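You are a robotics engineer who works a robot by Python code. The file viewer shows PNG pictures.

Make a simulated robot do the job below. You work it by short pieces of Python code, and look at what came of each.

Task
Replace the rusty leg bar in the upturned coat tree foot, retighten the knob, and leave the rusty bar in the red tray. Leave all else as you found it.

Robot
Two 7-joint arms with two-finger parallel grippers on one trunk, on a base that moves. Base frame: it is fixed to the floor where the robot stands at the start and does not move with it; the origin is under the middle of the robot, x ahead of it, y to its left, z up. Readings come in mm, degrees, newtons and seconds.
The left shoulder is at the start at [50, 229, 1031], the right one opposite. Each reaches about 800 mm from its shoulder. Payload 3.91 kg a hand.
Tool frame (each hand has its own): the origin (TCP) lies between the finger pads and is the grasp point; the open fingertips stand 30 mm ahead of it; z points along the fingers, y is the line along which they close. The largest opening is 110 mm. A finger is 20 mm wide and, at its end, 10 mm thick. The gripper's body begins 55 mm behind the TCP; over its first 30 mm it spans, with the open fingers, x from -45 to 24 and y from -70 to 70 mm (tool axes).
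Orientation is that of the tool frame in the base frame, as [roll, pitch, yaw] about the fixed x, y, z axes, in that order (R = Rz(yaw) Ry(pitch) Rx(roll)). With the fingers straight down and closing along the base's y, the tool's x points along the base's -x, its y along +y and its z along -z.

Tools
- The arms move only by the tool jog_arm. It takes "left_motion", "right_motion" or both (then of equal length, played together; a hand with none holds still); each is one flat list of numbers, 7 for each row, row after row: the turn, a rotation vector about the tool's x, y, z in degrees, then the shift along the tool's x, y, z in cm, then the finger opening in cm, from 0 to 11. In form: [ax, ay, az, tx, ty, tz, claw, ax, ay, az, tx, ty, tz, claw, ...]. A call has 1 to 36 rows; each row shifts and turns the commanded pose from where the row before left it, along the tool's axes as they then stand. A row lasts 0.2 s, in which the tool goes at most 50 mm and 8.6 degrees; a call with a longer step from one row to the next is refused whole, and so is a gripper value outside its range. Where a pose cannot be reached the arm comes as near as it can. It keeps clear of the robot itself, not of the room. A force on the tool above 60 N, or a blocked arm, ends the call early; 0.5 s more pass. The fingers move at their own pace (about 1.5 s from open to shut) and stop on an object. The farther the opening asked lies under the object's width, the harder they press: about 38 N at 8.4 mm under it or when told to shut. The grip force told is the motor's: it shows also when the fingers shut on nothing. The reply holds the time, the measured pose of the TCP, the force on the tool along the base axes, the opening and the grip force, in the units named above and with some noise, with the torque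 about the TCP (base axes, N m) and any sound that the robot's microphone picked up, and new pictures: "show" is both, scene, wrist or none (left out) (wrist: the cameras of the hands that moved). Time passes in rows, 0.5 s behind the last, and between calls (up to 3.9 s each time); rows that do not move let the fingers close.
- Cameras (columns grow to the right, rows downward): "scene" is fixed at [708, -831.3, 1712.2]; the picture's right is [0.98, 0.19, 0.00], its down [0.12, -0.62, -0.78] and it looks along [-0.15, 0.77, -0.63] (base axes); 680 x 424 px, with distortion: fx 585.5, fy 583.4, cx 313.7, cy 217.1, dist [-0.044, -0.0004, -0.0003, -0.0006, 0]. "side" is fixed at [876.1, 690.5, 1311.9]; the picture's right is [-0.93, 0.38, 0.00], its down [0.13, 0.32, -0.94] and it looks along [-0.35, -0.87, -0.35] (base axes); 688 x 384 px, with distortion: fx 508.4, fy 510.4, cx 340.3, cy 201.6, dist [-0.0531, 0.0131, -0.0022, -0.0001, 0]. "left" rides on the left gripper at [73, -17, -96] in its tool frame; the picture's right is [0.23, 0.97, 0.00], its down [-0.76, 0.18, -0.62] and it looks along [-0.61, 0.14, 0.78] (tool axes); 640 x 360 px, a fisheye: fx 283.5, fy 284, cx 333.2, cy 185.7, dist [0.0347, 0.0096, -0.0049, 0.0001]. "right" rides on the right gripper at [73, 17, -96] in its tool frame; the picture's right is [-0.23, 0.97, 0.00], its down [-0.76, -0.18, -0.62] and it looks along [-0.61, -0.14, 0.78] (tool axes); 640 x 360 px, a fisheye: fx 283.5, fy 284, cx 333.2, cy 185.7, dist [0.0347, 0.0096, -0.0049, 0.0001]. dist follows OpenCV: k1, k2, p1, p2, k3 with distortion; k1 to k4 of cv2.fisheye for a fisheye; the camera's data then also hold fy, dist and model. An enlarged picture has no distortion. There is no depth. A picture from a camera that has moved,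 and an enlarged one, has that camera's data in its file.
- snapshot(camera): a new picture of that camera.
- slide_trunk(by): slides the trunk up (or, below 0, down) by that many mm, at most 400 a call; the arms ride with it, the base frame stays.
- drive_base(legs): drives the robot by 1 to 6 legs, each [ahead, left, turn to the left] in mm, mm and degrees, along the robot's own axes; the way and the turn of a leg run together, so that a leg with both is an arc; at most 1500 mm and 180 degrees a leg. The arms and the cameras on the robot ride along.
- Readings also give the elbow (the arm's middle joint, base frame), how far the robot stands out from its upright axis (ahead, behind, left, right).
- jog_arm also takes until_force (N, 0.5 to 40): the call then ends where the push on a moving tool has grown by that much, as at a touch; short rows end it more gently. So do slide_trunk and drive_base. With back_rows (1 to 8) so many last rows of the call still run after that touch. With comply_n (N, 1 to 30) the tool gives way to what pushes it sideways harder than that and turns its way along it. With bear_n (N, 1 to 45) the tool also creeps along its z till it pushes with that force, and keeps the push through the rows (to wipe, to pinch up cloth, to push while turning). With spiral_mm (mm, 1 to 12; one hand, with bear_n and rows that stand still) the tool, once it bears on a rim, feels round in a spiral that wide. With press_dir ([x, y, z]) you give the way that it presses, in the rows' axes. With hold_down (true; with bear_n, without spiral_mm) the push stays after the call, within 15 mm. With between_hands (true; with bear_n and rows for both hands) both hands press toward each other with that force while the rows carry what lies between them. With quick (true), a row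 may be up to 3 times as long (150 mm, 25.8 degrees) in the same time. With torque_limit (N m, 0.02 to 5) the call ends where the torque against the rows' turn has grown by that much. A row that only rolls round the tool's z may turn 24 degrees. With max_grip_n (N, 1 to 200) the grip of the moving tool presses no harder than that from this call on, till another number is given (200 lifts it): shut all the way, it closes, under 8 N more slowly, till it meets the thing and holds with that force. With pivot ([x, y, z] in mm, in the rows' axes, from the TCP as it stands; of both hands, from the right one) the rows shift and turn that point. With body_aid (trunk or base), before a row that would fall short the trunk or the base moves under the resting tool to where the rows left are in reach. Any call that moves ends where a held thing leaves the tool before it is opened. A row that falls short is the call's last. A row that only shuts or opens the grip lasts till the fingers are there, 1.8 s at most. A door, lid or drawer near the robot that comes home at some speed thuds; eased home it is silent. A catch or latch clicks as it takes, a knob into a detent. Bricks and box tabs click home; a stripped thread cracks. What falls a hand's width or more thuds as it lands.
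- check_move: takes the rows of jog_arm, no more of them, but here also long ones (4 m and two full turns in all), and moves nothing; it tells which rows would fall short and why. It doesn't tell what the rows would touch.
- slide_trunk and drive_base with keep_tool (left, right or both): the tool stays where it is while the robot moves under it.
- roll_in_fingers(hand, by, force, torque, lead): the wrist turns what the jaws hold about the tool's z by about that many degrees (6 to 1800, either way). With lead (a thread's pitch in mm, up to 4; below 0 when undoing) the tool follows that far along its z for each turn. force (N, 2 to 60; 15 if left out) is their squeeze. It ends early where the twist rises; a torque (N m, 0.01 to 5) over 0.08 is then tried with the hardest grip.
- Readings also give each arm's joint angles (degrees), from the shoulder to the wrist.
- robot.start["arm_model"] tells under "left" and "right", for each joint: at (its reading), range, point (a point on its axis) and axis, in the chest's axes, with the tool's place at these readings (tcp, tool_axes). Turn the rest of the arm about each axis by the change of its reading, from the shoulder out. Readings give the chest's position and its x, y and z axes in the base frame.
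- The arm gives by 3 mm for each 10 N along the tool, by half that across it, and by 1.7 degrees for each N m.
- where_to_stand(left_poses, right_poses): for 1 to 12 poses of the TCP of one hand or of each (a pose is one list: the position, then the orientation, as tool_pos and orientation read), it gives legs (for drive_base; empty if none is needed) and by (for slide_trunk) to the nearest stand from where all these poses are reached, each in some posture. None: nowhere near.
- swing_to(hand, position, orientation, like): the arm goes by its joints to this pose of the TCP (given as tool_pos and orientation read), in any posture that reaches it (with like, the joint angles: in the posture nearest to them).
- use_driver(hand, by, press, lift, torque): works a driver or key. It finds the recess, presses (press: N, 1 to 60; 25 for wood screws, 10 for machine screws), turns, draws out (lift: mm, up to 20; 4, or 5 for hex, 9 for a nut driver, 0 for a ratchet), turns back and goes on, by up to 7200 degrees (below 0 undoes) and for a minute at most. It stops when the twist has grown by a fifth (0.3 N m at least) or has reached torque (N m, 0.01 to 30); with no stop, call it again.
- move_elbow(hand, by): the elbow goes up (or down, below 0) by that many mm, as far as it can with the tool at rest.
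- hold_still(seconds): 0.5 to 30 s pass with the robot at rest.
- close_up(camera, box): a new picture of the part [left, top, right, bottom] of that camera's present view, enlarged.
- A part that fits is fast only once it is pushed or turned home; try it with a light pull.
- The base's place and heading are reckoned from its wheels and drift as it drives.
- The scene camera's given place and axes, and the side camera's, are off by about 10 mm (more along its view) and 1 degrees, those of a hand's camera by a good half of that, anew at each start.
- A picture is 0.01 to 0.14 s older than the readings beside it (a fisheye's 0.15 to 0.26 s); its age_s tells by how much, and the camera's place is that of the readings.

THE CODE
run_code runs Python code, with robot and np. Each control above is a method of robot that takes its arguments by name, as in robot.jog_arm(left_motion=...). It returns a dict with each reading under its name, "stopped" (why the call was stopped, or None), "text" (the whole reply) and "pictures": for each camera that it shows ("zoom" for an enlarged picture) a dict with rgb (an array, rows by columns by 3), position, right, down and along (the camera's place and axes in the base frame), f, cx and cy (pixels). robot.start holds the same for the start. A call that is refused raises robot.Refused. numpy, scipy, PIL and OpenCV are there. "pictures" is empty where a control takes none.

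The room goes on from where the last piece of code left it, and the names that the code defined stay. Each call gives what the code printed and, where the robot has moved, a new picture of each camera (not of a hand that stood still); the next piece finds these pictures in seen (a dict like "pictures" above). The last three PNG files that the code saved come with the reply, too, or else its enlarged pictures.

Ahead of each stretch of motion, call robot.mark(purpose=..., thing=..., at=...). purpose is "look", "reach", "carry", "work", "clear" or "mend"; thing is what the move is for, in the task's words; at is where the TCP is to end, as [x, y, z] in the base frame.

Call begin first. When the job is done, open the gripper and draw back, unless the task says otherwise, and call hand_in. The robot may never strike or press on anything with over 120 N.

Request:
begin()

```text
The code runs in /workdir/runs/start0.
time_s: 0.0
left_tool_pos: [476.9, 228.8, 1142.6]
left_orientation: [179.9, 0.1, -179.9]
left_ft_force: [1.1, 0.6, -0.4]
left_torque: [-0.01, -0.03, -0.02]
left_opening: 110.2
left_gripper_force: 0.0
left_joint angles: [128.9, 34.2, -96.4, 70.1, -64.0, 115.2, -140.0]
left_elbow: [259.9, 386.5, 1196.2]
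right_tool_pos: [320.5, -147.6, 1120.0]
right_orientation: [180.0, 0.1, 180.0]
right_ft_force: [-0.7, -0.3, 0.9]
right_torque: [-0.04, -0.01, -0.01]
right_opening: 110.2
right_gripper_force: 0.0
right_joint angles: [122.1, 38.8, -72.8, 106.7, -51.8, 115.2, -99.2]
right_elbow: [259.5, -408.2, 1170.7]
trunk travel left (down, up): [-251.0, 252.0]
robot x, y, heading: [0.6, 2.3, -0.1]
stands out: [525.0, 295.0, 452.0, 474.0]
chest position: [0.5, 0.1, 1031.4]
chest axes: [[1.0, 0.0, 0.0], [0.0, 1.0, 0.0], [0.0, 0.0, 1.0]]
at 0 s; pictures: scene, right, left, side
```

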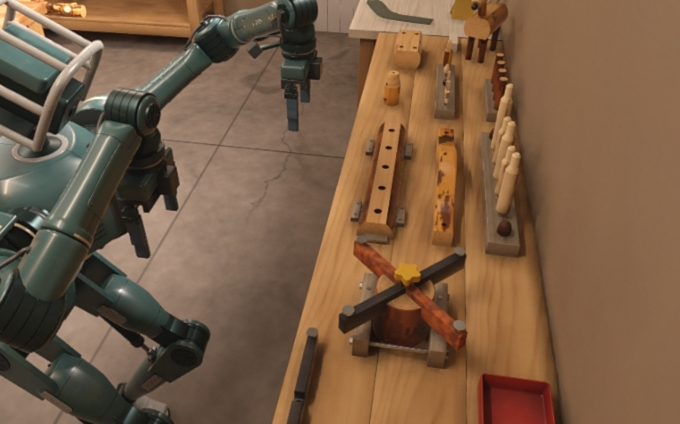

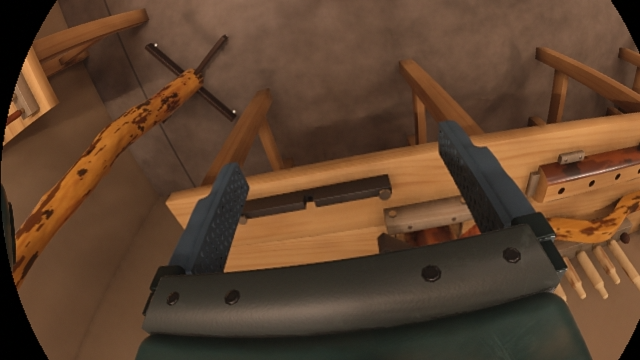

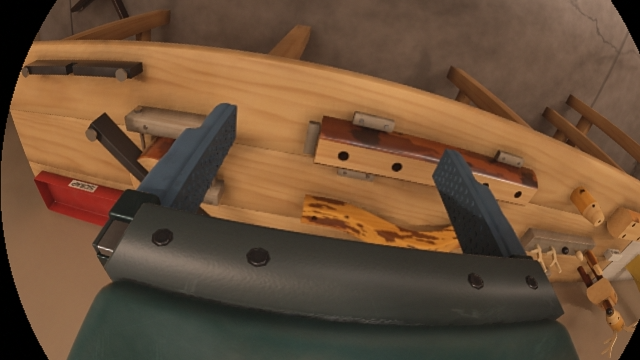

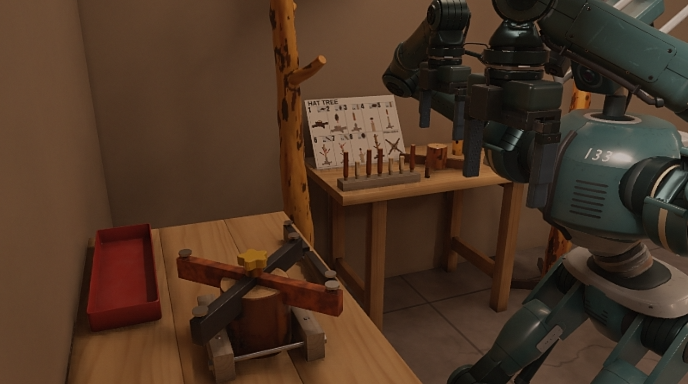

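```python
print(robot.start.keys())
print(robot.start['arm_model'])
from PIL import Image
def sv(p,n): Image.fromarray(p['rgb']).save(n)
a=robot.close_up(camera='scene',box=[320,220,490,380]); print(a['text'])
b=robot.close_up(camera='side',box=[160,200,360,384])
c=robot.close_up(camera='side',box=[295,85,415,195])
for k,v in a['pictures']['zoom'].items():
    if k!='rgb': print(k,v)
print(a['pictures']['zoom']['rgb'].shape)
```

```text
dict_keys(['stopped', 'text', 'time_s', 'left_tool_pos', 'left_orientation', 'left_ft_force', 'left_torque', 'left_opening', 'left_gripper_force', 'left_joint angles', 'left_elbow', 'right_tool_pos', 'right_orientation', 'right_ft_force', 'right_torque', 'right_opening', 'right_gripper_force', 'right_joint angles', 'right_elbow', 'trunk travel left (down, up)', 'robot x, y, heading', 'stands out', 'chest position', 'chest axes', 'pictures', 'arm_model'])
{'left': {'at': [128.88, 34.22, -96.36, 70.07, -63.97, 115.16, -140.03], 'range': [[-66.0, 170.0], [-23.0, 147.0], [-147.0, 147.0], [2.0, 144.0], [-164.0, 164.0], [-115.0, 115.0], [-172.0, 172.0]], 'point': [[50.0, 164.6, 0.0], [50.0, 229.0, 0.0], [109.9, 281.3, 48.3], [259.6, 386.9, 166.2], [334.9, 347.3, 215.0], [476.4, 228.8, 301.9], [476.5, 228.8, 246.9]], 'axis': [[0.0, -1.0, 0.0], [-0.6277, 0.0, 0.7784], [-0.6437, -0.5624, -0.5191], [0.5754, 0.0915, -0.8127], [-0.6937, 0.5809, -0.4257], [0.6418, 0.7669, 0.0008], [-0.001, -0.0002, 1.0]], 'slides': [False, False, False, False, False, False, False], 'tcp': [476.6, 228.8, 111.9], 'tool_axes': [[-1.0, -0.0009, -0.001], [-0.0009, 1.0, 0.0002], [0.001, 0.0002, -1.0]]}, 'right': {'at': [122.06, 38.76, -72.78, 106.72, -51.78, 115.16, -99.2], 'range': [[-66.0, 170.0], [-23.0, 147.0], [-147.0, 147.0], [2.0, 144.0], [-164.0, 164.0], [-115.0, 115.0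], [-172.0, 172.0]], 'point': [[50.0, -164.6, 0.0], [50.0, -229.0, 0.0], [111.5, -287.2, 38.5], [261.8, -408.2, 139.7], [290.4, -330.1, 191.7], [319.9, -147.9, 278.5], [319.9, -147.9, 223.5]], 'axis': [[0.0, -1.0, 0.0], [0.5308, 0.0, -0.8475], [0.6608, -0.6261, 0.4139], [-0.6641, -0.2309, 0.7111], [0.1447, 0.8934, 0.4252], [-0.9871, 0.1599, 0.0], [0.0, 0.0, -1.0]], 'slides': [False, False, False, False, False, False, False], 'tcp': [319.9, -147.9, 88.5], 'tool_axes': [[-1.0, 0.0, 0.0], [0.0, 1.0, 0.0], [0.0, 0.0, -1.0]]}}
2.61 times; it has an f, cx and cy of its own
position [ 708.  -831.3 1712.2]
right [0.9819 0.1894 0.    ]
down [ 0.1187 -0.6154 -0.7792]
along [-0.1476  0.7651 -0.6268]
f 1530.2
cx 99.4
cy -7.6
age_s 0.084
(423, 680, 3)
at 0 s; pictures: 002_zoom.png, 003_zoom.png, 004_zoom.png
```

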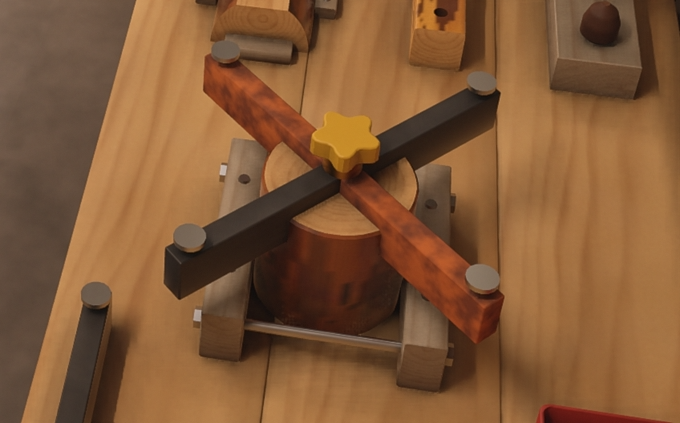

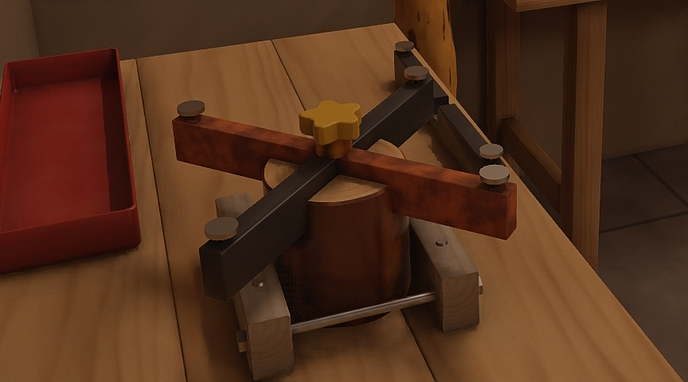

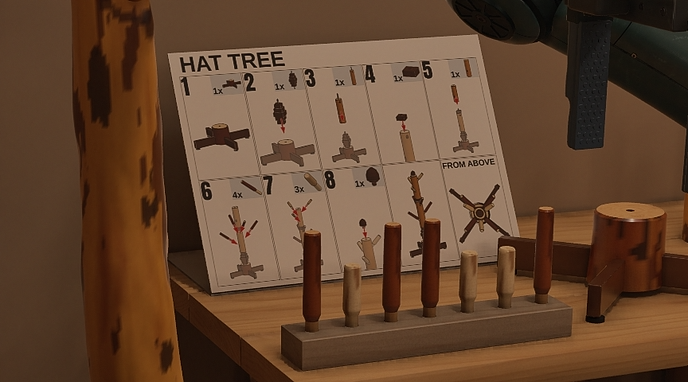

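```python
Z={}
def zoom(cam,box,name=None):
    r=robot.close_up(camera=cam,box=box); p=r['pictures']['zoom']
    if name: Z[name]=p; 
    return p
Z['sc_foot']=a['pictures']['zoom']; Z['si_foot']=b['pictures']['zoom']
zoom('scene',[370,250,450,310],'sc_knob')
zoom('side',[215,240,295,295],'si_knob')
zoom('right',[230,150,410,250],'r_spare');
```

```text
at 0 s; pictures: 005_zoom.png, 006_zoom.png, 007_zoom.png
```

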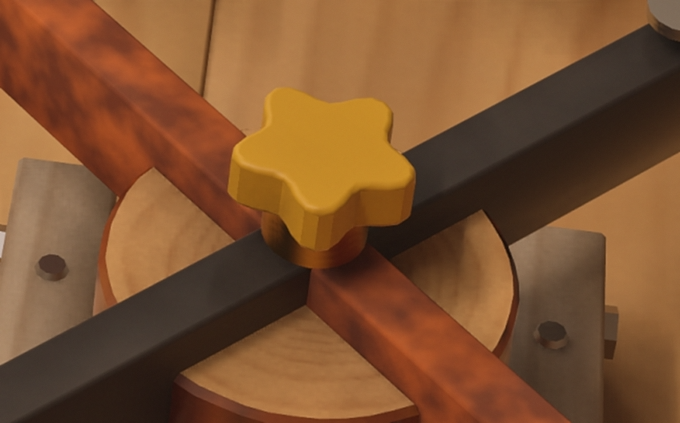

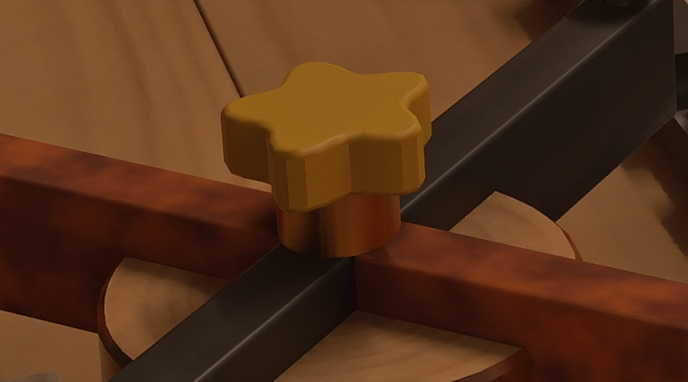

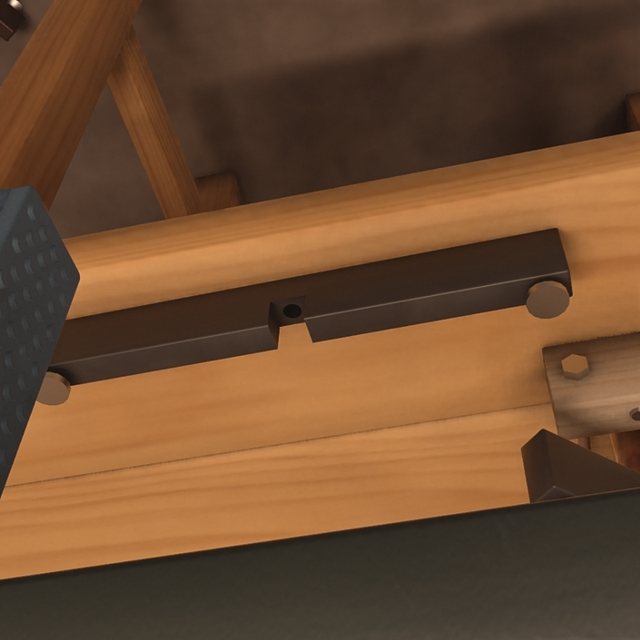

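```python
zoom('scene',[240,315,390,424],'sc_spare')
zoom('left',[10,40,170,130],'l_spare')
zoom('side',[270,205,360,295],'si_spare');
```

```text
at 0 s; pictures: 008_zoom.png, 009_zoom.png, 010_zoom.png
```

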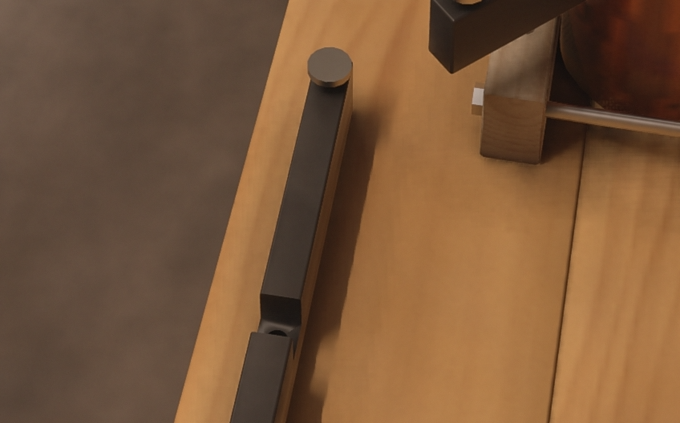

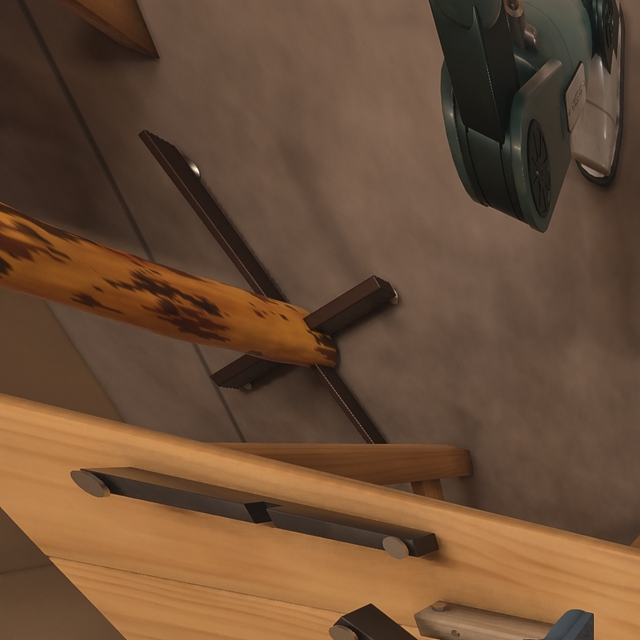

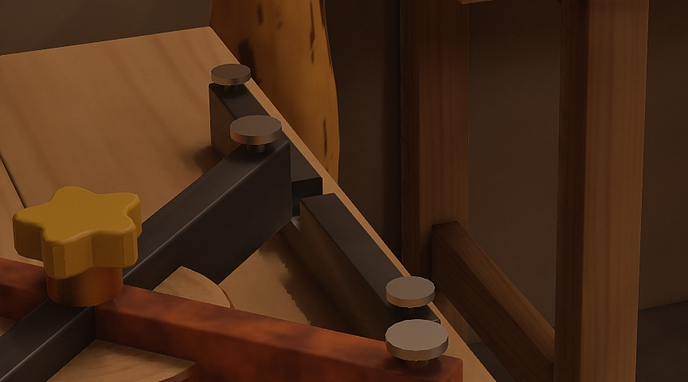

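```python
import cv2
from scipy.spatial.transform import Rotation as Rot
np.set_printoptions(precision=2,suppress=True)
def ray(p,uv):
    u,v=uv
    fy=p.get('fy',p['f'])
    if 'dist' in p and p['dist'] is not None:
        K=np.array([[p['f'],0,p['cx']],[0,fy,p['cy']],[0,0,1.]])
        pt=np.array([[[u,v]]],float)
        if len(p['dist'])==4: x,y=cv2.fisheye.undistortPoints(pt,K,np.array(p['dist'],float))[0,0]
        else: x,y=cv2.undistortPoints(pt,K,np.array(p['dist'],float))[0,0]
    else: x,y=(u-p['cx'])/p['f'],(v-p['cy'])/fy
    d=x*np.array(p['right'])+y*np.array(p['down'])+np.array(p['along'])
    return np.array(p['position'],float),d/np.linalg.norm(d)
def proj(p,X):
    X=np.atleast_2d(np.array(X,float))-np.array(p['position'])
    c=X@np.array([p['right'],p['down'],p['along']]).T
    fy=p.get('fy',p['f'])
    K=np.array([[p['f'],0,p['cx']],[0,fy,p['cy']],[0,0,1.]])
    if 'dist' in p and p['dist'] is not None:
        if len(p['dist'])==4: return cv2.fisheye.projectPoints(c[None],np.zeros(3),np.zeros(3),K,np.array(p['dist'],float))[0][0]
        return cv2.projectPoints(c,np.zeros(3),np.zeros(3),K,np.array(p['dist'],float))[0][:,0]
    return np.c_[p['cx']+p['f']*c[:,0]/c[:,2],p['cy']+fy*c[:,1]/c[:,2]]
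def tri(*rs):
    A=np.zeros((3,3));b=np.zeros(3)
    for o,d in rs:
        M=np.eye(3)-np.outer(d,d);A+=M;b+=M@o
    X=np.linalg.solve(A,b)
    return X,[round(float(np.linalg.norm(np.cross(X-o,d))),1) for o,d in rs]
def atz(p,uv,z):
    o,d=ray(p,uv);return o+d*(z-o[2])/d[2]
F={'rA':((226,50),(494,173)),'rB':((482,277),(191,106)),'bA':((482,82),(221,227)),'bB':((189,236),(416,72)),'sA':((96,294),(490,150)),'knob':((345,135),(330,111))}
P={}
for k,(u,v) in F.items():
    P[k],e=tri(ray(Z['sc_foot'],u),ray(Z['si_foot'],v));print(k,P[k],e)
print(np.linalg.norm(P['rA']-P['rB']),np.linalg.norm(P['bA']-P['bB']))
print('sA',tri(ray(Z['r_spare'],(548,300)),ray(Z['l_spare'],(396,547))))
print('sB',tri(ray(Z['r_spare'],(51,389)),ray(Z['l_spare'],(88,483))))
print('sB',tri(ray(Z['r_spare'],(51,389)),ray(Z['si_foot'],(404,45))))
print('sA',tri(ray(Z['r_spare'],(548,300)),ray(Z['sc_foot'],(96,294))))
for k,p in robot.start['pictures'].items(): print(k,{a:b for a,b in p.items() if a!='rgb'})
```

```text
rA [635.89  68.51 932.23] [1.5, 1.5]
rB [ 829.15 -126.25  932.69] [0.0, 0.0]
bA [830.04  68.56 932.85] [0.5, 0.5]
bB [ 635.08 -126.06  930.93] [1.2, 1.2]
sA [ 568.85 -116.44  844.4 ] [1.4, 1.4]
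knob [732.24 -31.44 953.96] [1.4, 1.4]
274.37935942867705 275.483369341289
sA (array([ 572.06, -111.06,  841.24]), [6.5, 6.5])
sB (array([ 574.96, -383.55,  843.  ]), [4.8, 4.8])
sB (array([ 574.8 , -382.83,  848.25]), [1.2, 1.2])
sA (array([ 569.71, -116.23,  849.33]), [3.3, 3.3])
scene {'position': array([ 708. , -831.3, 1712.2]), 'right': array([0.98, 0.19, 0.  ]), 'down': array([ 0.12, -0.62, -0.78]), 'along': array([-0.15,  0.77, -0.63]), 'f': 585.5, 'cx': 313.7, 'cy': 217.1, 'fy': 583.4, 'dist': array([-0.04, -0.  , -0.  , -0.  ,  0.  ]), 'model': 'radial', 'age_s': 0.084}
right {'position': array([ 248.1, -130.4, 1215. ]), 'right': array([0.23, 0.97, 0.  ]), 'down': array([ 0.76, -0.18,  0.62]), 'along': array([ 0.61, -0.14, -0.78]), 'f': 283.5, 'cx': 333.2, 'cy': 185.7, 'fy': 284.0, 'dist': array([ 0.03,  0.01, -0.  ,  0.  ]), 'model': 'fisheye', 'age_s': 0.202}
left {'position': array([ 404.6,  211.3, 1237.4]), 'right': array([-0.23,  0.97,  0.  ]), 'down': array([0.76, 0.18, 0.62]), 'along': array([ 0.61,  0.14, -0.78]), 'f': 283.5, 'cx': 333.2, 'cy': 185.7, 'fy': 284.0, 'dist': array([ 0.03,  0.01, -0.  ,  0.  ]), 'model': 'fisheye', 'age_s': 0.206}
side {'position': array([ 876.1,  690.5, 1311.9]), 'right': array([-0.93,  0.38,  0.  ]), 'down': array([ 0.13,  0.32, -0.94]), 'along': array([-0.35, -0.87, -0.35]), 'f': 508.4, 'cx': 340.3, 'cy': 201.6, 'fy': 510.4, 'dist': array([-0.05,  0.01, -0.  , -0.  ,  0.  ]), 'model': 'radial', 'age_s': 0.061}
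at 0 s; pictures: none, as the robot has not moved
```

```python
zoom('scene',[400,290,490,370],'sc_rB')
zoom('scene',[325,290,405,365],'sc_bB')
zoom('side',[70,210,190,340],'si_tray');
```

```text
at 0 s; pictures: 011_zoom.png, 012_zoom.png, 013_zoom.png
```

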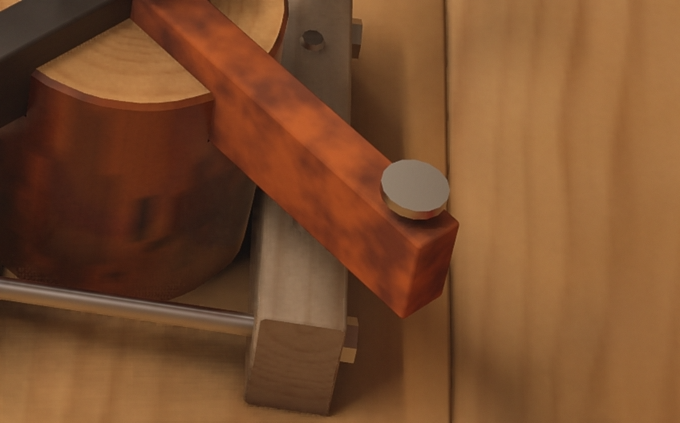

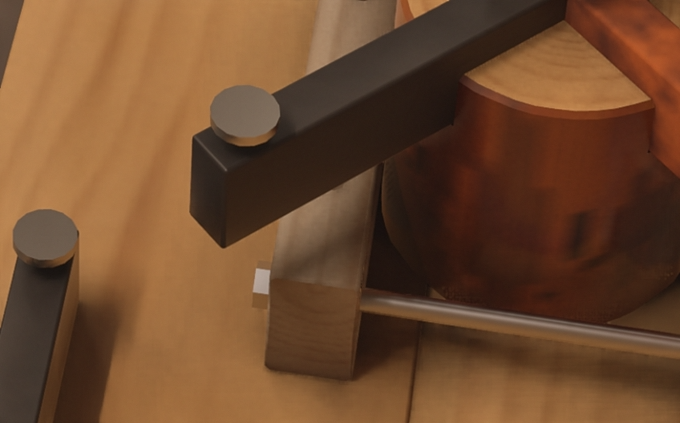

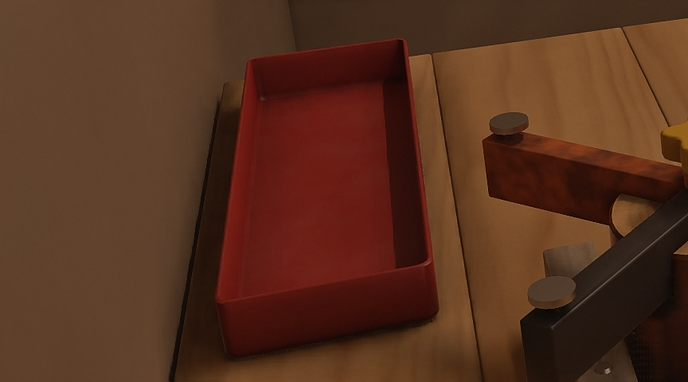

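```python
zoom('side',[165,240,245,300],'si_rB')
zoom('side',[270,270,360,370],'si_rA')
zoom('scene',[460,360,570,424],'sc_tray');
```

```text
at 0 s; pictures: 014_zoom.png, 015_zoom.png, 016_zoom.png
```

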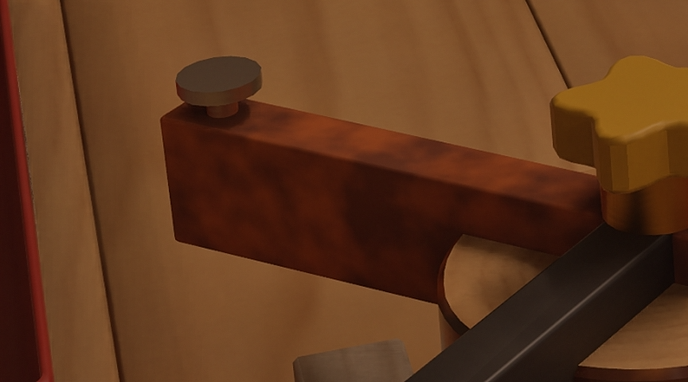

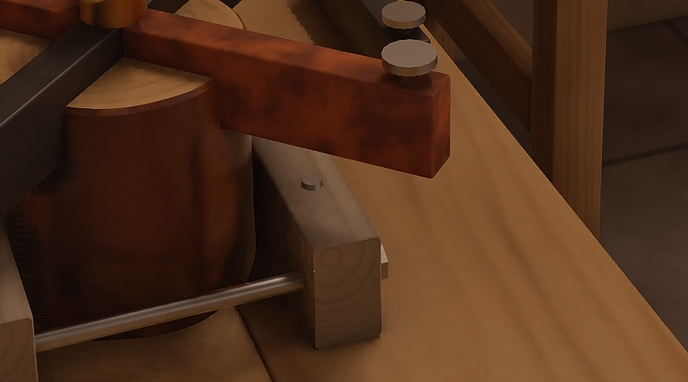

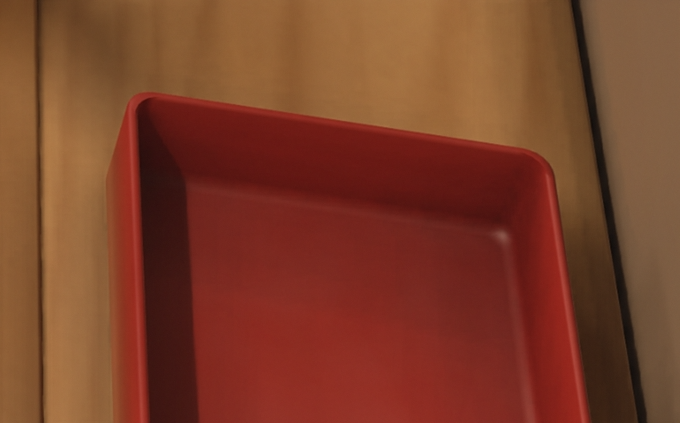

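```python
def atv(p,uv,X):
    # point on ray nearest to the vertical line through X
    o,d=ray(p,uv); t=((np.array(X[:2])-o[:2])@d[:2])/(d[:2]@d[:2]); return o+t*d
def atplane(p,uv,X,n):
    o,d=ray(p,uv); n=np.array(n,float); return o+d*((np.array(X)-o)@n)/(d@n)
t1=tri(ray(Z['sc_tray'],(131,91)),ray(Z['si_tray'],(434,263)));print('tray near -x',t1)
t2=tri(ray(Z['sc_tray'],(549,153)),ray(Z['si_tray'],(215,302)));print('tray near +x',t2)
zt=(t1[0][2]+t2[0][2])/2
print('far',atz(Z['si_tray'],(406,38),zt),atz(Z['si_tray'],(246,58),zt))
print('tray bottom',atv(Z['si_tray'],(438,319),t1[0]),atv(Z['si_tray'],(227,359),t2[0]))
c=tri(ray(Z['sc_rB'],(459,221)),ray(Z['si_rB'],(160,118)));print('rusty corner',c)
zb=c[0][2]
c2=atz(Z['sc_rB'],(419,249),zb);print(c2,np.linalg.norm(c2-c[0]))
print('bottom',atv(Z['sc_rB'],(403,319),c2),atv(Z['si_rB'],(175,240),c[0]))
k1=atz(Z['sc_bB'],(193,136),zb);k2=atz(Z['sc_bB'],(227,168),zb);print(k1,k2,np.linalg.norm(k1-k2),atv(Z['sc_bB'],(224,248),k2))
print('hub top',atplane(Z['sc_bB'],(466,75),k2,[1,-1,0]),atplane(Z['sc_rB'],(211,94),c2,[1,1,0]))
# knob lobes
for uv in [(281,89),(381,101),(413,178),(317,213),(233,158)]:
    X=atz(Z['sc_knob'],uv,954);print('lobe',X)
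L=np.array([atz(Z['sc_knob'],uv,954) for uv in [(281,89),(381,101),(413,178),(317,213),(233,158)]]);cc=L.mean(0);print(cc,np.linalg.norm(L-cc,axis=1),np.degrees(np.arctan2(*(L-cc)[:,1::-1].T)))
L=np.array([atz(Z['si_knob'],uv,954) for uv in [(222,109),(313,63),(424,77),(416,132),(290,152)]]);cc=L.mean(0);print(cc,np.linalg.norm(L-cc,axis=1),np.degrees(np.arctan2(*(L-cc)[:,1::-1].T)))
print('lobe bottom',atv(Z['si_knob'],(292,211),L[4]))
print('table corner',atz(Z['si_foot'],(394,23),802),atz(Z['si_tray'],(224,82),802), atz(Z['sc_spare'],(289,0),802),atz(Z['sc_spare'],(175,421),802))
```

```text
tray near -x (array([ 882.22, -146.77,  836.95]), [1.4, 1.4])
tray near +x (array([1001.73, -147.12,  838.48]), [0.7, 0.7])
far [ 879.64 -522.54  837.72] [1000.81 -527.14  837.72]
tray bottom [ 883.19 -146.76  797.5 ] [1000.94 -147.24  799.14]
rusty corner (array([ 845.38, -128.89,  921.3 ]), [0.2, 0.2])
[ 832.45 -143.45  921.3 ] 19.464517775660866
bottom [ 832.76 -143.5   885.14] [ 845.33 -128.89  884.35]
[ 618.55 -130.32  921.3 ] [ 631.22 -141.52  921.3 ] 16.911777863784714 [ 631.55 -141.48  882.54]
hub top [701.75 -70.98 903.79] [762.82 -73.82 906.65]
lobe [718.6   -9.46 954.  ]
lobe [745.31  -9.08 954.  ]
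lobe [755.19 -37.05 954.  ]
lobe [731.29 -54.83 954.  ]
lobe [708.11 -38.49 954.  ]
[731.7  -29.78 954.  ] [24.18 24.77 24.59 25.05 25.15] [ 122.81   56.68  -17.18  -90.94 -159.74]
[733.03 -26.58 954.  ] [25.04 23.84 23.85 24.38 23.48] [ -18.54  -91.67 -163.31  125.69   53.34]
lobe bottom [747.53  -7.83 939.38]
table corner [ 535.42 -564.75  802.  ] [1024.88 -571.19  802.  ] [530.64 -41.14 802.  ] [ 531.52 -295.39  802.  ]
at 0 s; pictures: none, as the robot has not moved
```

```python
Lp=[[732,-29,968,180,0,180],[732,-29,1060,180,0,180],[732,-29,968,180,0,0]]
Rp=[[715,-47,937,180,0,45],[715,-47,1010,180,0,45],[750,-47,937,180,0,135],[750,-47,1000,180,0,135],[572,-275,852,180,0,90],[928,-360,855,180,0,90],[928,-360,950,180,0,90],[717,-318,852,180,0,45]]
r=robot.where_to_stand(left_poses=Lp,right_poses=Rp);print(r)
r=robot.where_to_stand(left_poses=Lp);print(r)
zoom('scene',[0,180,330,424],'sc_legs');zoom('side',[400,100,688,384],'si_legs');zoom('right',[150,0,640,200],'r_tab');
```

```text
{'stopped': None, 'text': 'legs: [[300.0, -150.0, 0.0], [0.0, 0.0, 15.0]]\nby: 200.0', 'legs': [[300.0, -150.0, 0.0], [0.0, 0.0, 15.0]], 'by': 200.0, 'pictures': {}}
{'stopped': None, 'text': 'legs: [[300.0, -75.0, 0.0]]\nby: 0.0', 'legs': [[300.0, -75.0, 0.0]], 'by': 0.0, 'pictures': {}}
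at 0 s; pictures: scene, side, 019_zoom.png, 020_zoom.png, 021_zoom.png
```

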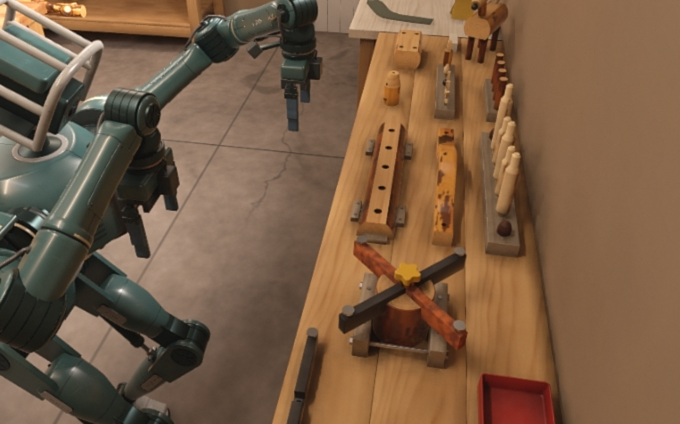

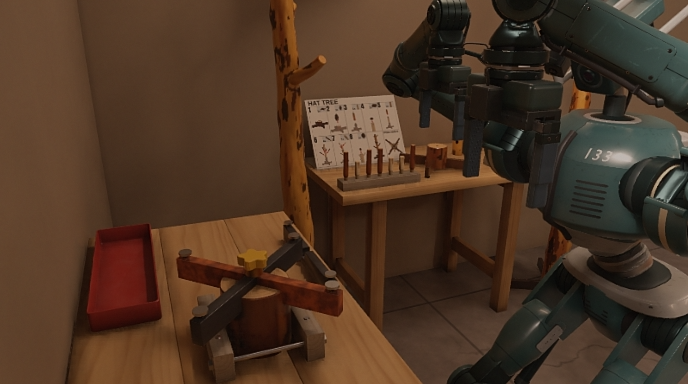

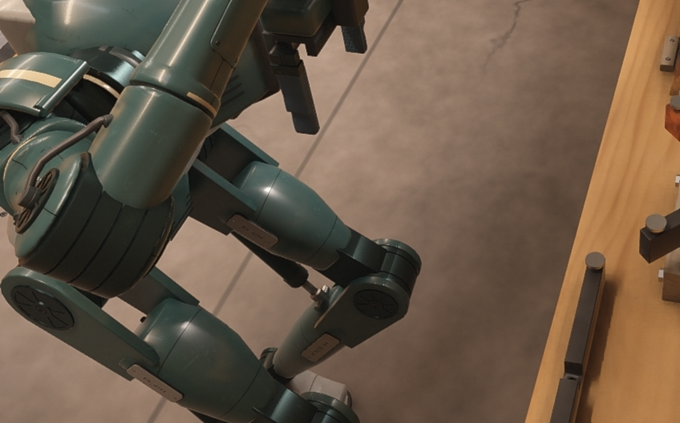

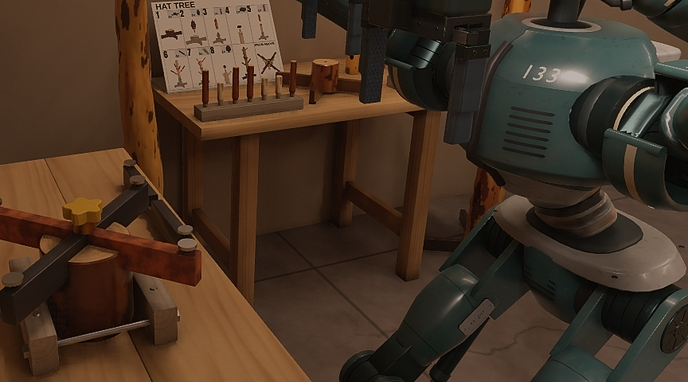

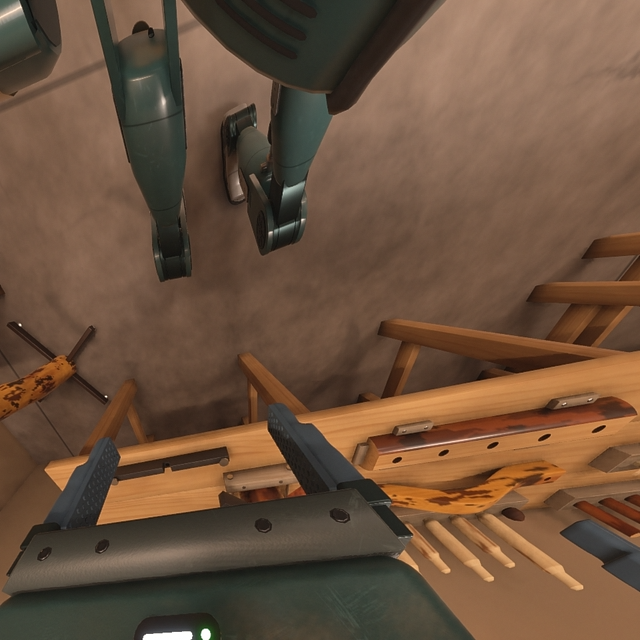

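```python
for uv in [(130,381),(244,355),(384,323)]: print('leg',atz(Z['r_tab'],uv,0))
print('knee L',tri(ray(Z['r_tab'],(283,248)),ray(Z['sc_legs'],(420,275))))
print('coat tree',atz(Z['r_tab'],(60,365),30),atz(Z['r_tab'],(94,327),30),atz(Z['r_tab'],(12,325),30))
AM=robot.start['arm_model']
def fk(h,q):
    m=AM[h];R=np.eye(3);t=np.zeros(3);pts=[]
    for i in range(7):
        a=np.array(m['axis'][i]);a=a/np.linalg.norm(a);p=np.array(m['point'][i])
        pts.append(R@p+t)
        Ri=Rot.from_rotvec(a*np.radians(q[i]-m['at'][i])).as_matrix()
        t=R@(p-Ri@p)+t;R=R@Ri
    return R@np.array(m['tcp'])+t,R@np.array(m['tool_axes']).T,pts
from scipy.optimize import least_squares
def RM(o): return Rot.from_euler('xyz',o,degrees=True).as_matrix()
def ik(h,pos,ori,stand,q0=None):
    bx,by,bz,hd=stand;Rb=RM([0,0,hd]);p=Rb.T@(np.array(pos)-[bx,by,bz]);Rt=Rb.T@RM(ori)
    rg=np.array(AM[h]['range']);q0=np.clip(AM[h]['at'] if q0 is None else q0,rg[:,0]+1,rg[:,1]-1)
    def f(q):
        a,R,_=fk(h,q);return np.r_[a-p,300*Rot.from_matrix(R@Rt.T).as_rotvec(),0.005*(q-q0)[:6]]
    s=least_squares(f,q0,bounds=(rg[:,0],rg[:,1]));return s.x,np.linalg.norm(s.fun[:6]),Rb@fk(h,s.x)[2][3]+[bx,by,bz]
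for stand in [(310,-170,1181,0),(300,-150,1231,15),(320,-170,1231,0)]:
    print(stand)
    for h,PP in (('left',Lp),('right',Rp)):
        q=None
        for p in PP:
            q,e,el=ik(h,p[:3],p[3:],stand,q);print(h,p,q.round(),round(e,1),el.round())
```

```text
leg [ 593.54 -530.63    0.  ]
leg [601.05 113.02   0.  ]
leg [608.62 788.86   0.  ]
knee L (array([229.73, 139.84, 433.71]), [2.3, 2.3])
coat tree [ 420.43 -851.55   30.  ] [ 301.53 -590.07   30.  ] [ 205.04 -968.74   30.  ]
(310, -170, 1181, 0)
left [732, -29, 968, 180, 0, 180] [ 100.   39. -106.  110.  -86.   78. -111.] 0.0 [ 610.  239. 1220.]
left [732, -29, 1060, 180, 0, 180] [ 109.   39. -100.  109.  -76.   87. -113.] 0.0 [ 599.  241. 1260.]
left [732, -29, 968, 180, 0, 0] [ 100.   39. -106.  110.  -86.   78.   69.] 0.0 [ 610.  239. 1219.]
right [715, -47, 937, 180, 0, 45] [  90.   -8. -101.   77.  -87.   80.   39.] 0.0 [ 665. -339. 1180.]
right [715, -47, 1010, 180, 0, 45] [ 97.  -7. -95.  78. -82.  86.  39.] 0.0 [ 663. -343. 1218.]
right [750, -47, 937, 180, 0, 135] [  90.   -9. -100.   68.  -86.   80.  -58.] 0.0 [ 663. -331. 1176.]
right [750, -47, 1000, 180, 0, 135] [ 96.  -8. -96.  69. -82.  86. -58.] 0.0 [ 662. -334. 1209.]
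right [572, -275, 852, 180, 0, 90] [  86.   32. -119.  133. -115.   70.   16.] 0.0 [ 630. -549. 1151.]
right [928, -360, 855, 180, 0, 90] [ 79.  16. -98.  41. -88.  75. -65.] 0.0 [ 658. -466. 1122.]
right [928, -360, 950, 180, 0, 90] [ 89.  20. -96.  49. -86.  84. -61.] 0.0 [ 658. -488. 1171.]
right [717, -318, 852, 180, 0, 45] [  81.   40. -105.  108. -103.   72.   26.] 0.0 [ 608. -581. 1137.]
(300, -150, 1231, 15)
left [732, -29, 968, 180, 0, 180] [  92.   13. -106.   89.  -87.   74. -120.] 0.0 [ 572.  212. 1239.]
left [732, -29, 1060, 180, 0, 180] [ 101.   14. -100.   91.  -79.   83. -120.] 0.0 [ 564.  218. 1285.]
left [732, -29, 968, 180, 0, 0] [ 149.  -23. -147.  115. -164.  -17. -170.] 135.8 [ 477.   -1. 1463.]
right [715, -47, 937, 180, 0, 45] [  84.   15. -102.   93.  -96.   77.   49.] 0.0 [ 716. -339. 1197.]
right [715, -47, 1010, 180, 0, 45] [ 91.  16. -97.  96. -90.  83.  49.] 0.0 [ 718. -346. 1235.]
right [750, -47, 937, 180, 0, 135] [  84.   15. -101.   86.  -95.   77.  -48.] 0.0 [ 716. -338. 1196.]
right [750, -47, 1000, 180, 0, 135] [ 90.  16. -97.  89. -90.  83. -47.] 0.0 [ 718. -343. 1228.]
right [572, -275, 852, 180, 0, 90] [  73.   53. -122.  136. -133.   69.   19.] 0.0 [ 650. -540. 1162.]
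right [928, -360, 855, 180, 0, 90] [ 72.  43. -95.  58. -92.  69. -59.] 0.0 [ 679. -488. 1155.]
right [928, -360, 950, 180, 0, 90] [ 82.  48. -93.  68. -92.  79. -55.] 0.0 [ 675. -512. 1198.]
right [717, -318, 852, 180, 0, 45] [  70.   62. -104.  114. -113.   66.   29.] 0.0 [ 623. -573. 1170.]
(320, -170, 1231, 0)
left [732, -29, 968, 180, 0, 180] [  95.   39. -110.  111.  -92.   73. -108.] 0.0 [ 624.  238. 1246.]
left [732, -29, 1060, 180, 0, 180] [ 104.   40. -103.  112.  -82.   82. -110.] 0.0 [ 613.  245. 1287.]
left [732, -29, 968, 180, 0, 0] [ 157.  -23. -147.  138. -148.    1. -172.] 165.0 [ 497.  -72. 1482.]
right [715, -47, 937, 180, 0, 45] [  85.   -8. -104.   77.  -92.   76.   41.] 0.0 [ 673. -335. 1200.]
right [715, -47, 1010, 180, 0, 45] [ 92.  -7. -98.  80. -86.  82.  41.] 0.0 [ 675. -342. 1239.]
right [750, -47, 937, 180, 0, 135] [  84.  -10. -103.   68.  -91.   77.  -57.] 0.0 [ 671. -328. 1197.]
right [750, -47, 1000, 180, 0, 135] [ 91.  -8. -99.  71. -87.  82. -56.] 0.0 [ 674. -335. 1231.]
right [572, -275, 852, 180, 0, 90] [  80.   29. -125.  128. -123.   66.   19.] 0.0 [ 642. -536. 1173.]
right [928, -360, 855, 180, 0, 90] [ 74.  15. -98.  38. -91.  71. -65.] 0.0 [ 662. -459. 1144.]
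right [928, -360, 950, 180, 0, 90] [ 83.  21. -96.  52. -89.  79. -59.] 0.0 [ 664. -493. 1195.]
right [717, -318, 852, 180, 0, 45] [  75.   38. -107.  105. -109.   68.   27.] 0.0 [ 615. -575. 1159.]
at 0 s; pictures: none, as the robot has not moved
```

```python
robot.mark(purpose='reach',thing='knob',at=[732,-29,970])
r=robot.slide_trunk(by=140);print(r['text'])
if not r['stopped']:
    r=robot.drive_base(legs=[[310,-182,0]]);print(r['text'])
S=r
```

```text
time_s: 2.3
left_tool_pos: [477.9, 228.9, 1280.4]
left_orientation: [179.9, 0.1, -179.9]
left_ft_force: [-0.8, 0.4, -0.2]
left_torque: [0.0, 0.0, 0.0]
left_opening: 110.2
left_gripper_force: 0.0
left_joint angles: [128.6, 34.4, -96.1, 70.5, -64.2, 115.1, -139.8]
left_elbow: [256.9, 388.6, 1337.2]
right_tool_pos: [320.2, -147.9, 1257.8]
right_orientation: [180.0, 0.1, 180.0]
right_ft_force: [0.2, -0.5, 0.1]
right_torque: [-0.01, -0.02, 0.0]
right_opening: 110.2
right_gripper_force: 0.0
right_joint angles: [121.8, 38.9, -72.7, 107.1, -51.9, 115.0, -99.0]
right_elbow: [259.5, -407.2, 1311.7]
trunk travel left (down, up): [-391.0, 112.0]
robot x, y, heading: [0.6, 2.3, -0.1]
stands out: [525.0, 295.0, 453.0, 475.0]
chest position: [-0.6, -0.3, 1171.7]
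chest axes: [[1.0, 0.0, -0.0001], [0.0, 1.0, 0.0], [0.0001, 0.0, 1.0]]
time_s: 4.7
left_tool_pos: [783.6, 47.4, 1282.7]
left_orientation: [179.9, 0.1, 180.0]
left_ft_force: [0.0, 0.5, 0.0]
left_torque: [0.0, -0.02, 0.01]
left_opening: 110.2
left_gripper_force: 0.0
left_joint angles: [128.6, 34.4, -96.0, 70.3, -64.1, 115.2, -139.8]
left_elbow: [567.6, 206.2, 1340.5]
right_tool_pos: [625.9, -329.2, 1259.4]
right_orientation: [180.0, 0.1, 180.0]
right_ft_force: [-0.1, 0.4, -0.4]
right_torque: [0.02, -0.01, -0.01]
right_opening: 110.2
right_gripper_force: 0.1
right_joint angles: [121.8, 38.8, -72.7, 106.9, -51.9, 115.1, -99.1]
right_elbow: [567.3, -587.5, 1310.9]
trunk travel left (down, up): [-392.0, 111.0]
robot x, y, heading: [308.4, -182.4, 0.3]
stands out: [523.0, 295.0, 453.0, 474.0]
chest position: [307.1, -182.1, 1170.9]
chest axes: [[1.0, -0.0005, 0.0007], [0.0005, 1.0, -0.0005], [-0.0007, 0.0005, 1.0]]
at 5 s; pictures: scene, right, left, side
```

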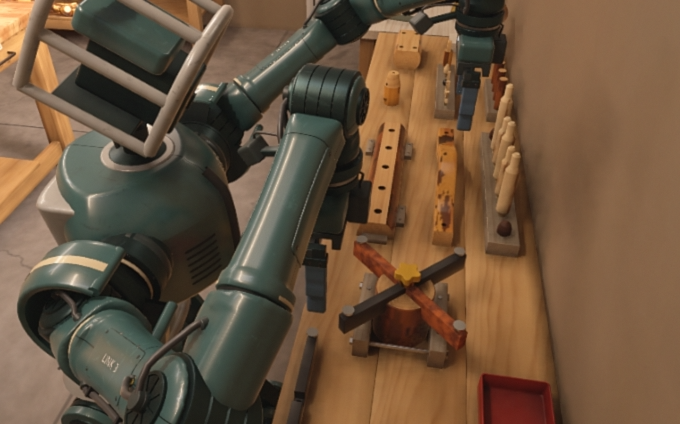

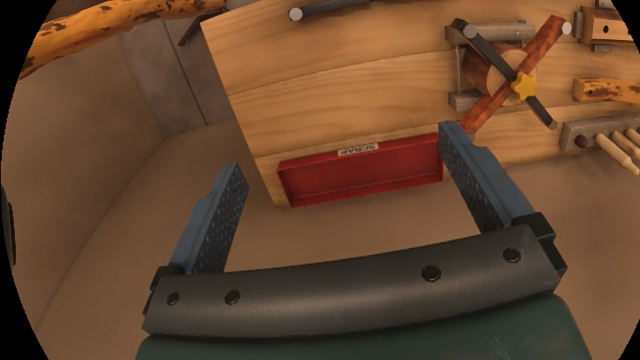

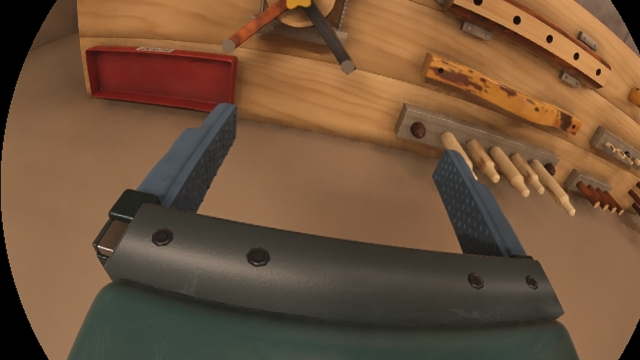

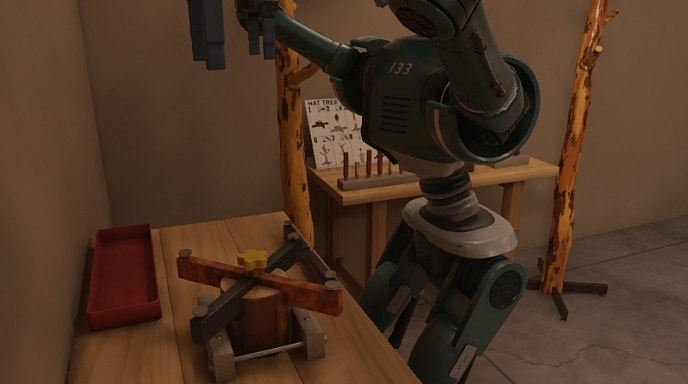

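```python
S1=S
zoom('right',[440,0,590,140],'r1');zoom('left',[215,0,375,80],'l1');zoom('right',[200,100,500,240],'r1_f');
```

```text
at 5 s; pictures: 026_zoom.png, 027_zoom.png, 028_zoom.png
```

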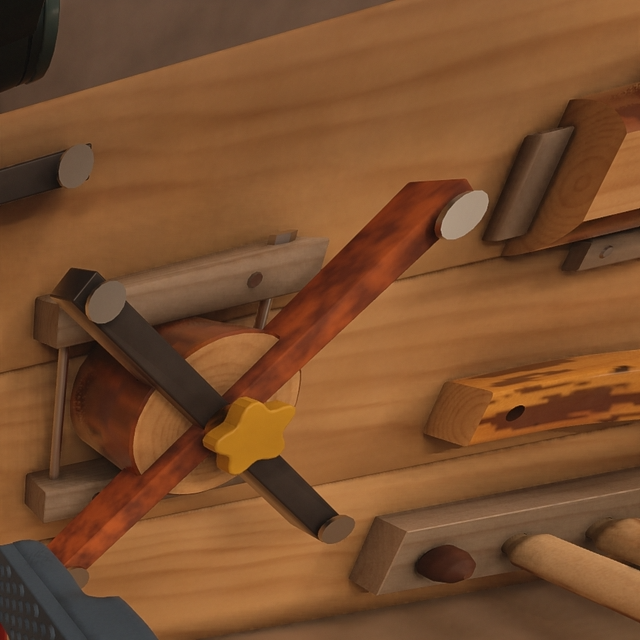

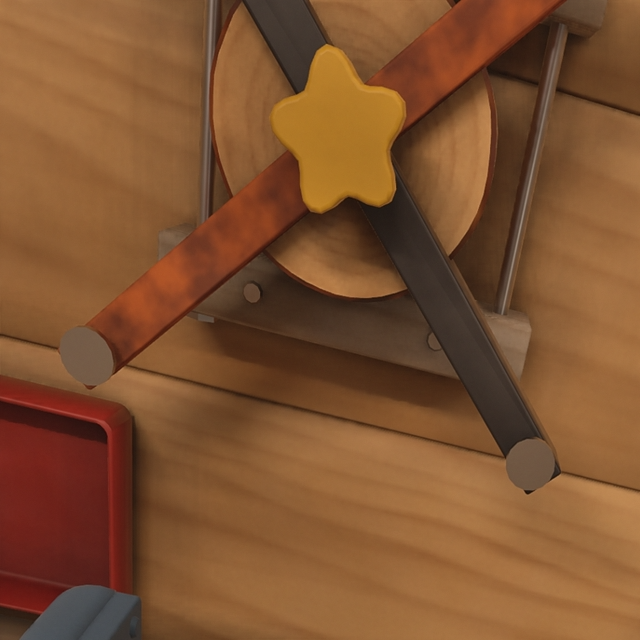

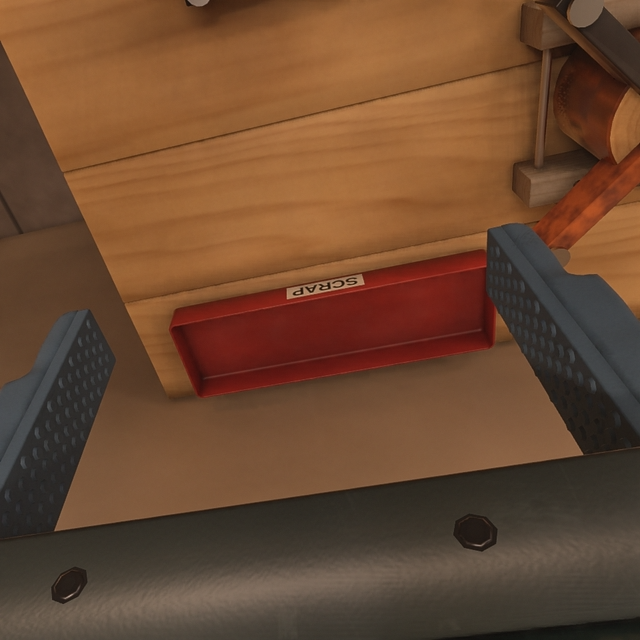

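```python
for k,uv in {'rA':(464,215),'bB':(107,302),'bA':(338,529)}.items(): print(k,atz(Z['r1'],uv,932),P[k])
print('sA',atz(Z['r1'],(77,166),845),'knob',atz(Z['r1'],(254,434),954))
for k,uv in {'rB':(86,355),'bA':(531,465)}.items(): print(k,atz(Z['l1'],uv,932),P[k])
L=np.array([atz(Z['l1'],uv,953) for uv in [(329,44),(403,100),(385,204),(315,212),(272,118)]]);cc=L.mean(0);print(cc,np.linalg.norm(L-cc,axis=1),np.degrees(np.arctan2(*(L-cc)[:,1::-1].T)))
def T(S,h): return np.array(S[h+'_tool_pos'],float),RM(S[h+'_orientation'])
p,R=T(S,'right')
for pt in [(10,55,30),(-10,55,30),(10,-55,30),(-10,-55,30),(10,65,30)]: print(pt,proj(Z['r1_f'],p+R@pt))
print({k:v for k,v in Z['r1_f'].items() if k!='rgb'})
```

```text
rA [643.38  70.37 932.  ] [635.89  68.51 932.23]
bB [ 641.32 -119.44  932.  ] [ 635.08 -126.06  930.93]
bA [833.81  68.47 932.  ] [830.04  68.56 932.85]
sA [ 576.16 -108.3   845.  ] knob [734.66 -27.65 954.  ]
rB [ 820.85 -113.47  932.  ] [ 829.15 -126.25  932.69]
bA [820.68  79.7  932.  ] [830.04  68.56 932.85]
[724.71 -16.86 953.  ] [24.94 24.77 23.95 24.41 24.3 ] [-162.86  127.69   50.18  -15.07  -89.81]
(10, 55, 30) [[480.57 198.98]]
(-10, 55, 30) [[480.37 268.98]]
(10, -55, 30) [[ 69.39 286.55]]
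(-10, -55, 30) [[100.46 343.03]]
(10, 65, 30) [[522.84 189.98]]
{'position': array([ 554. , -311. , 1356.2]), 'right': array([ 0.23,  0.97, -0.  ]), 'down': array([ 0.76, -0.18,  0.62]), 'along': array([ 0.61, -0.14, -0.78]), 'f': 535.3, 'cx': 277.2, 'cy': 355.0, 'age_s': 0.231}
at 5 s; pictures: none, as the robot has not moved
```

```python
def mosaic(names,fn):
    ims=[Z[n]['rgb'] for n in names];h=max(i.shape[0] for i in ims)
    Image.fromarray(np.hstack([np.pad(i,((0,h-i.shape[0]),(0,0),(0,0))) for i in ims])).save(fn)
zoom('left',[170,90,270,190],'lfa');zoom('left',[410,135,510,235],'lfb');zoom('right',[180,150,280,250],'rfa');
```

```text
at 5 s; pictures: 029_zoom.png, 030_zoom.png, 031_zoom.png
```

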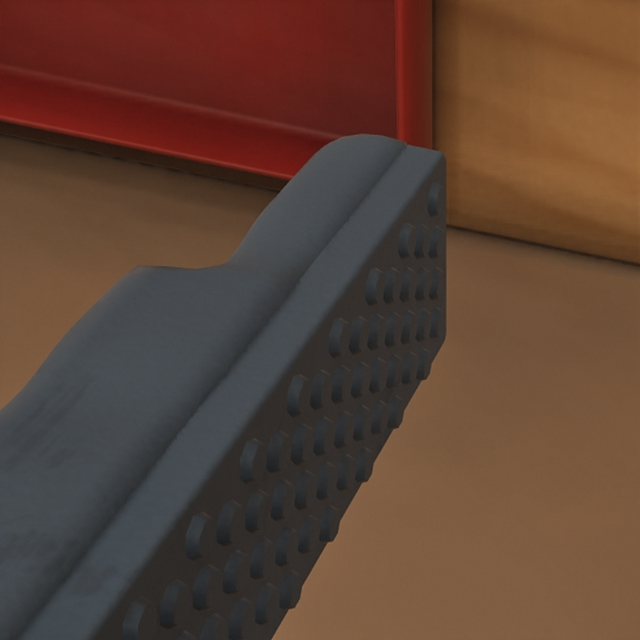

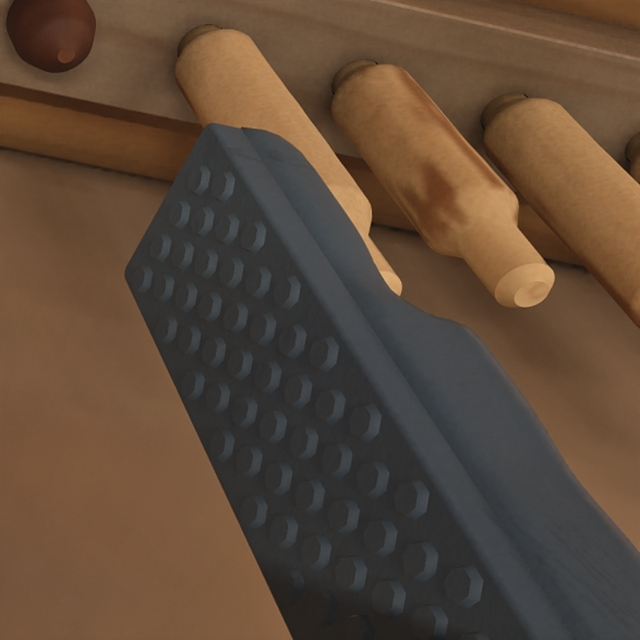

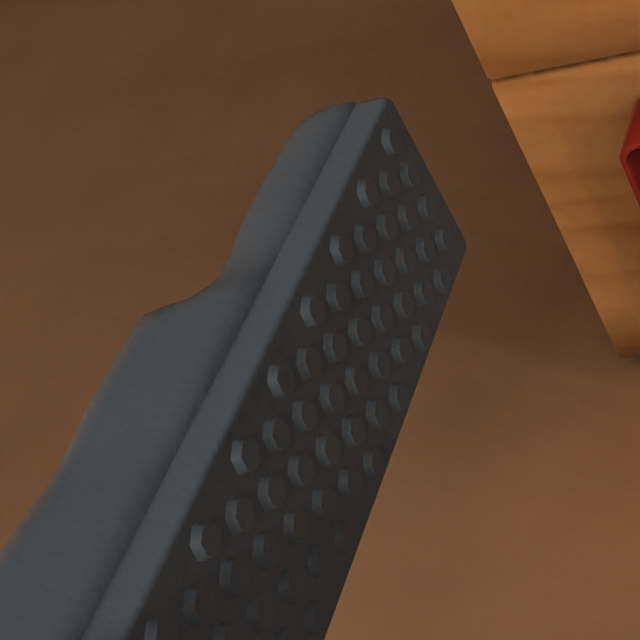

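```python
zoom('right',[410,105,510,205],'rfb');zoom('side',[175,15,290,80],'si_f1');zoom('scene',[265,250,370,320],'sc_f1');
```

```text
at 5 s; pictures: 032_zoom.png, 033_zoom.png, 034_zoom.png
```

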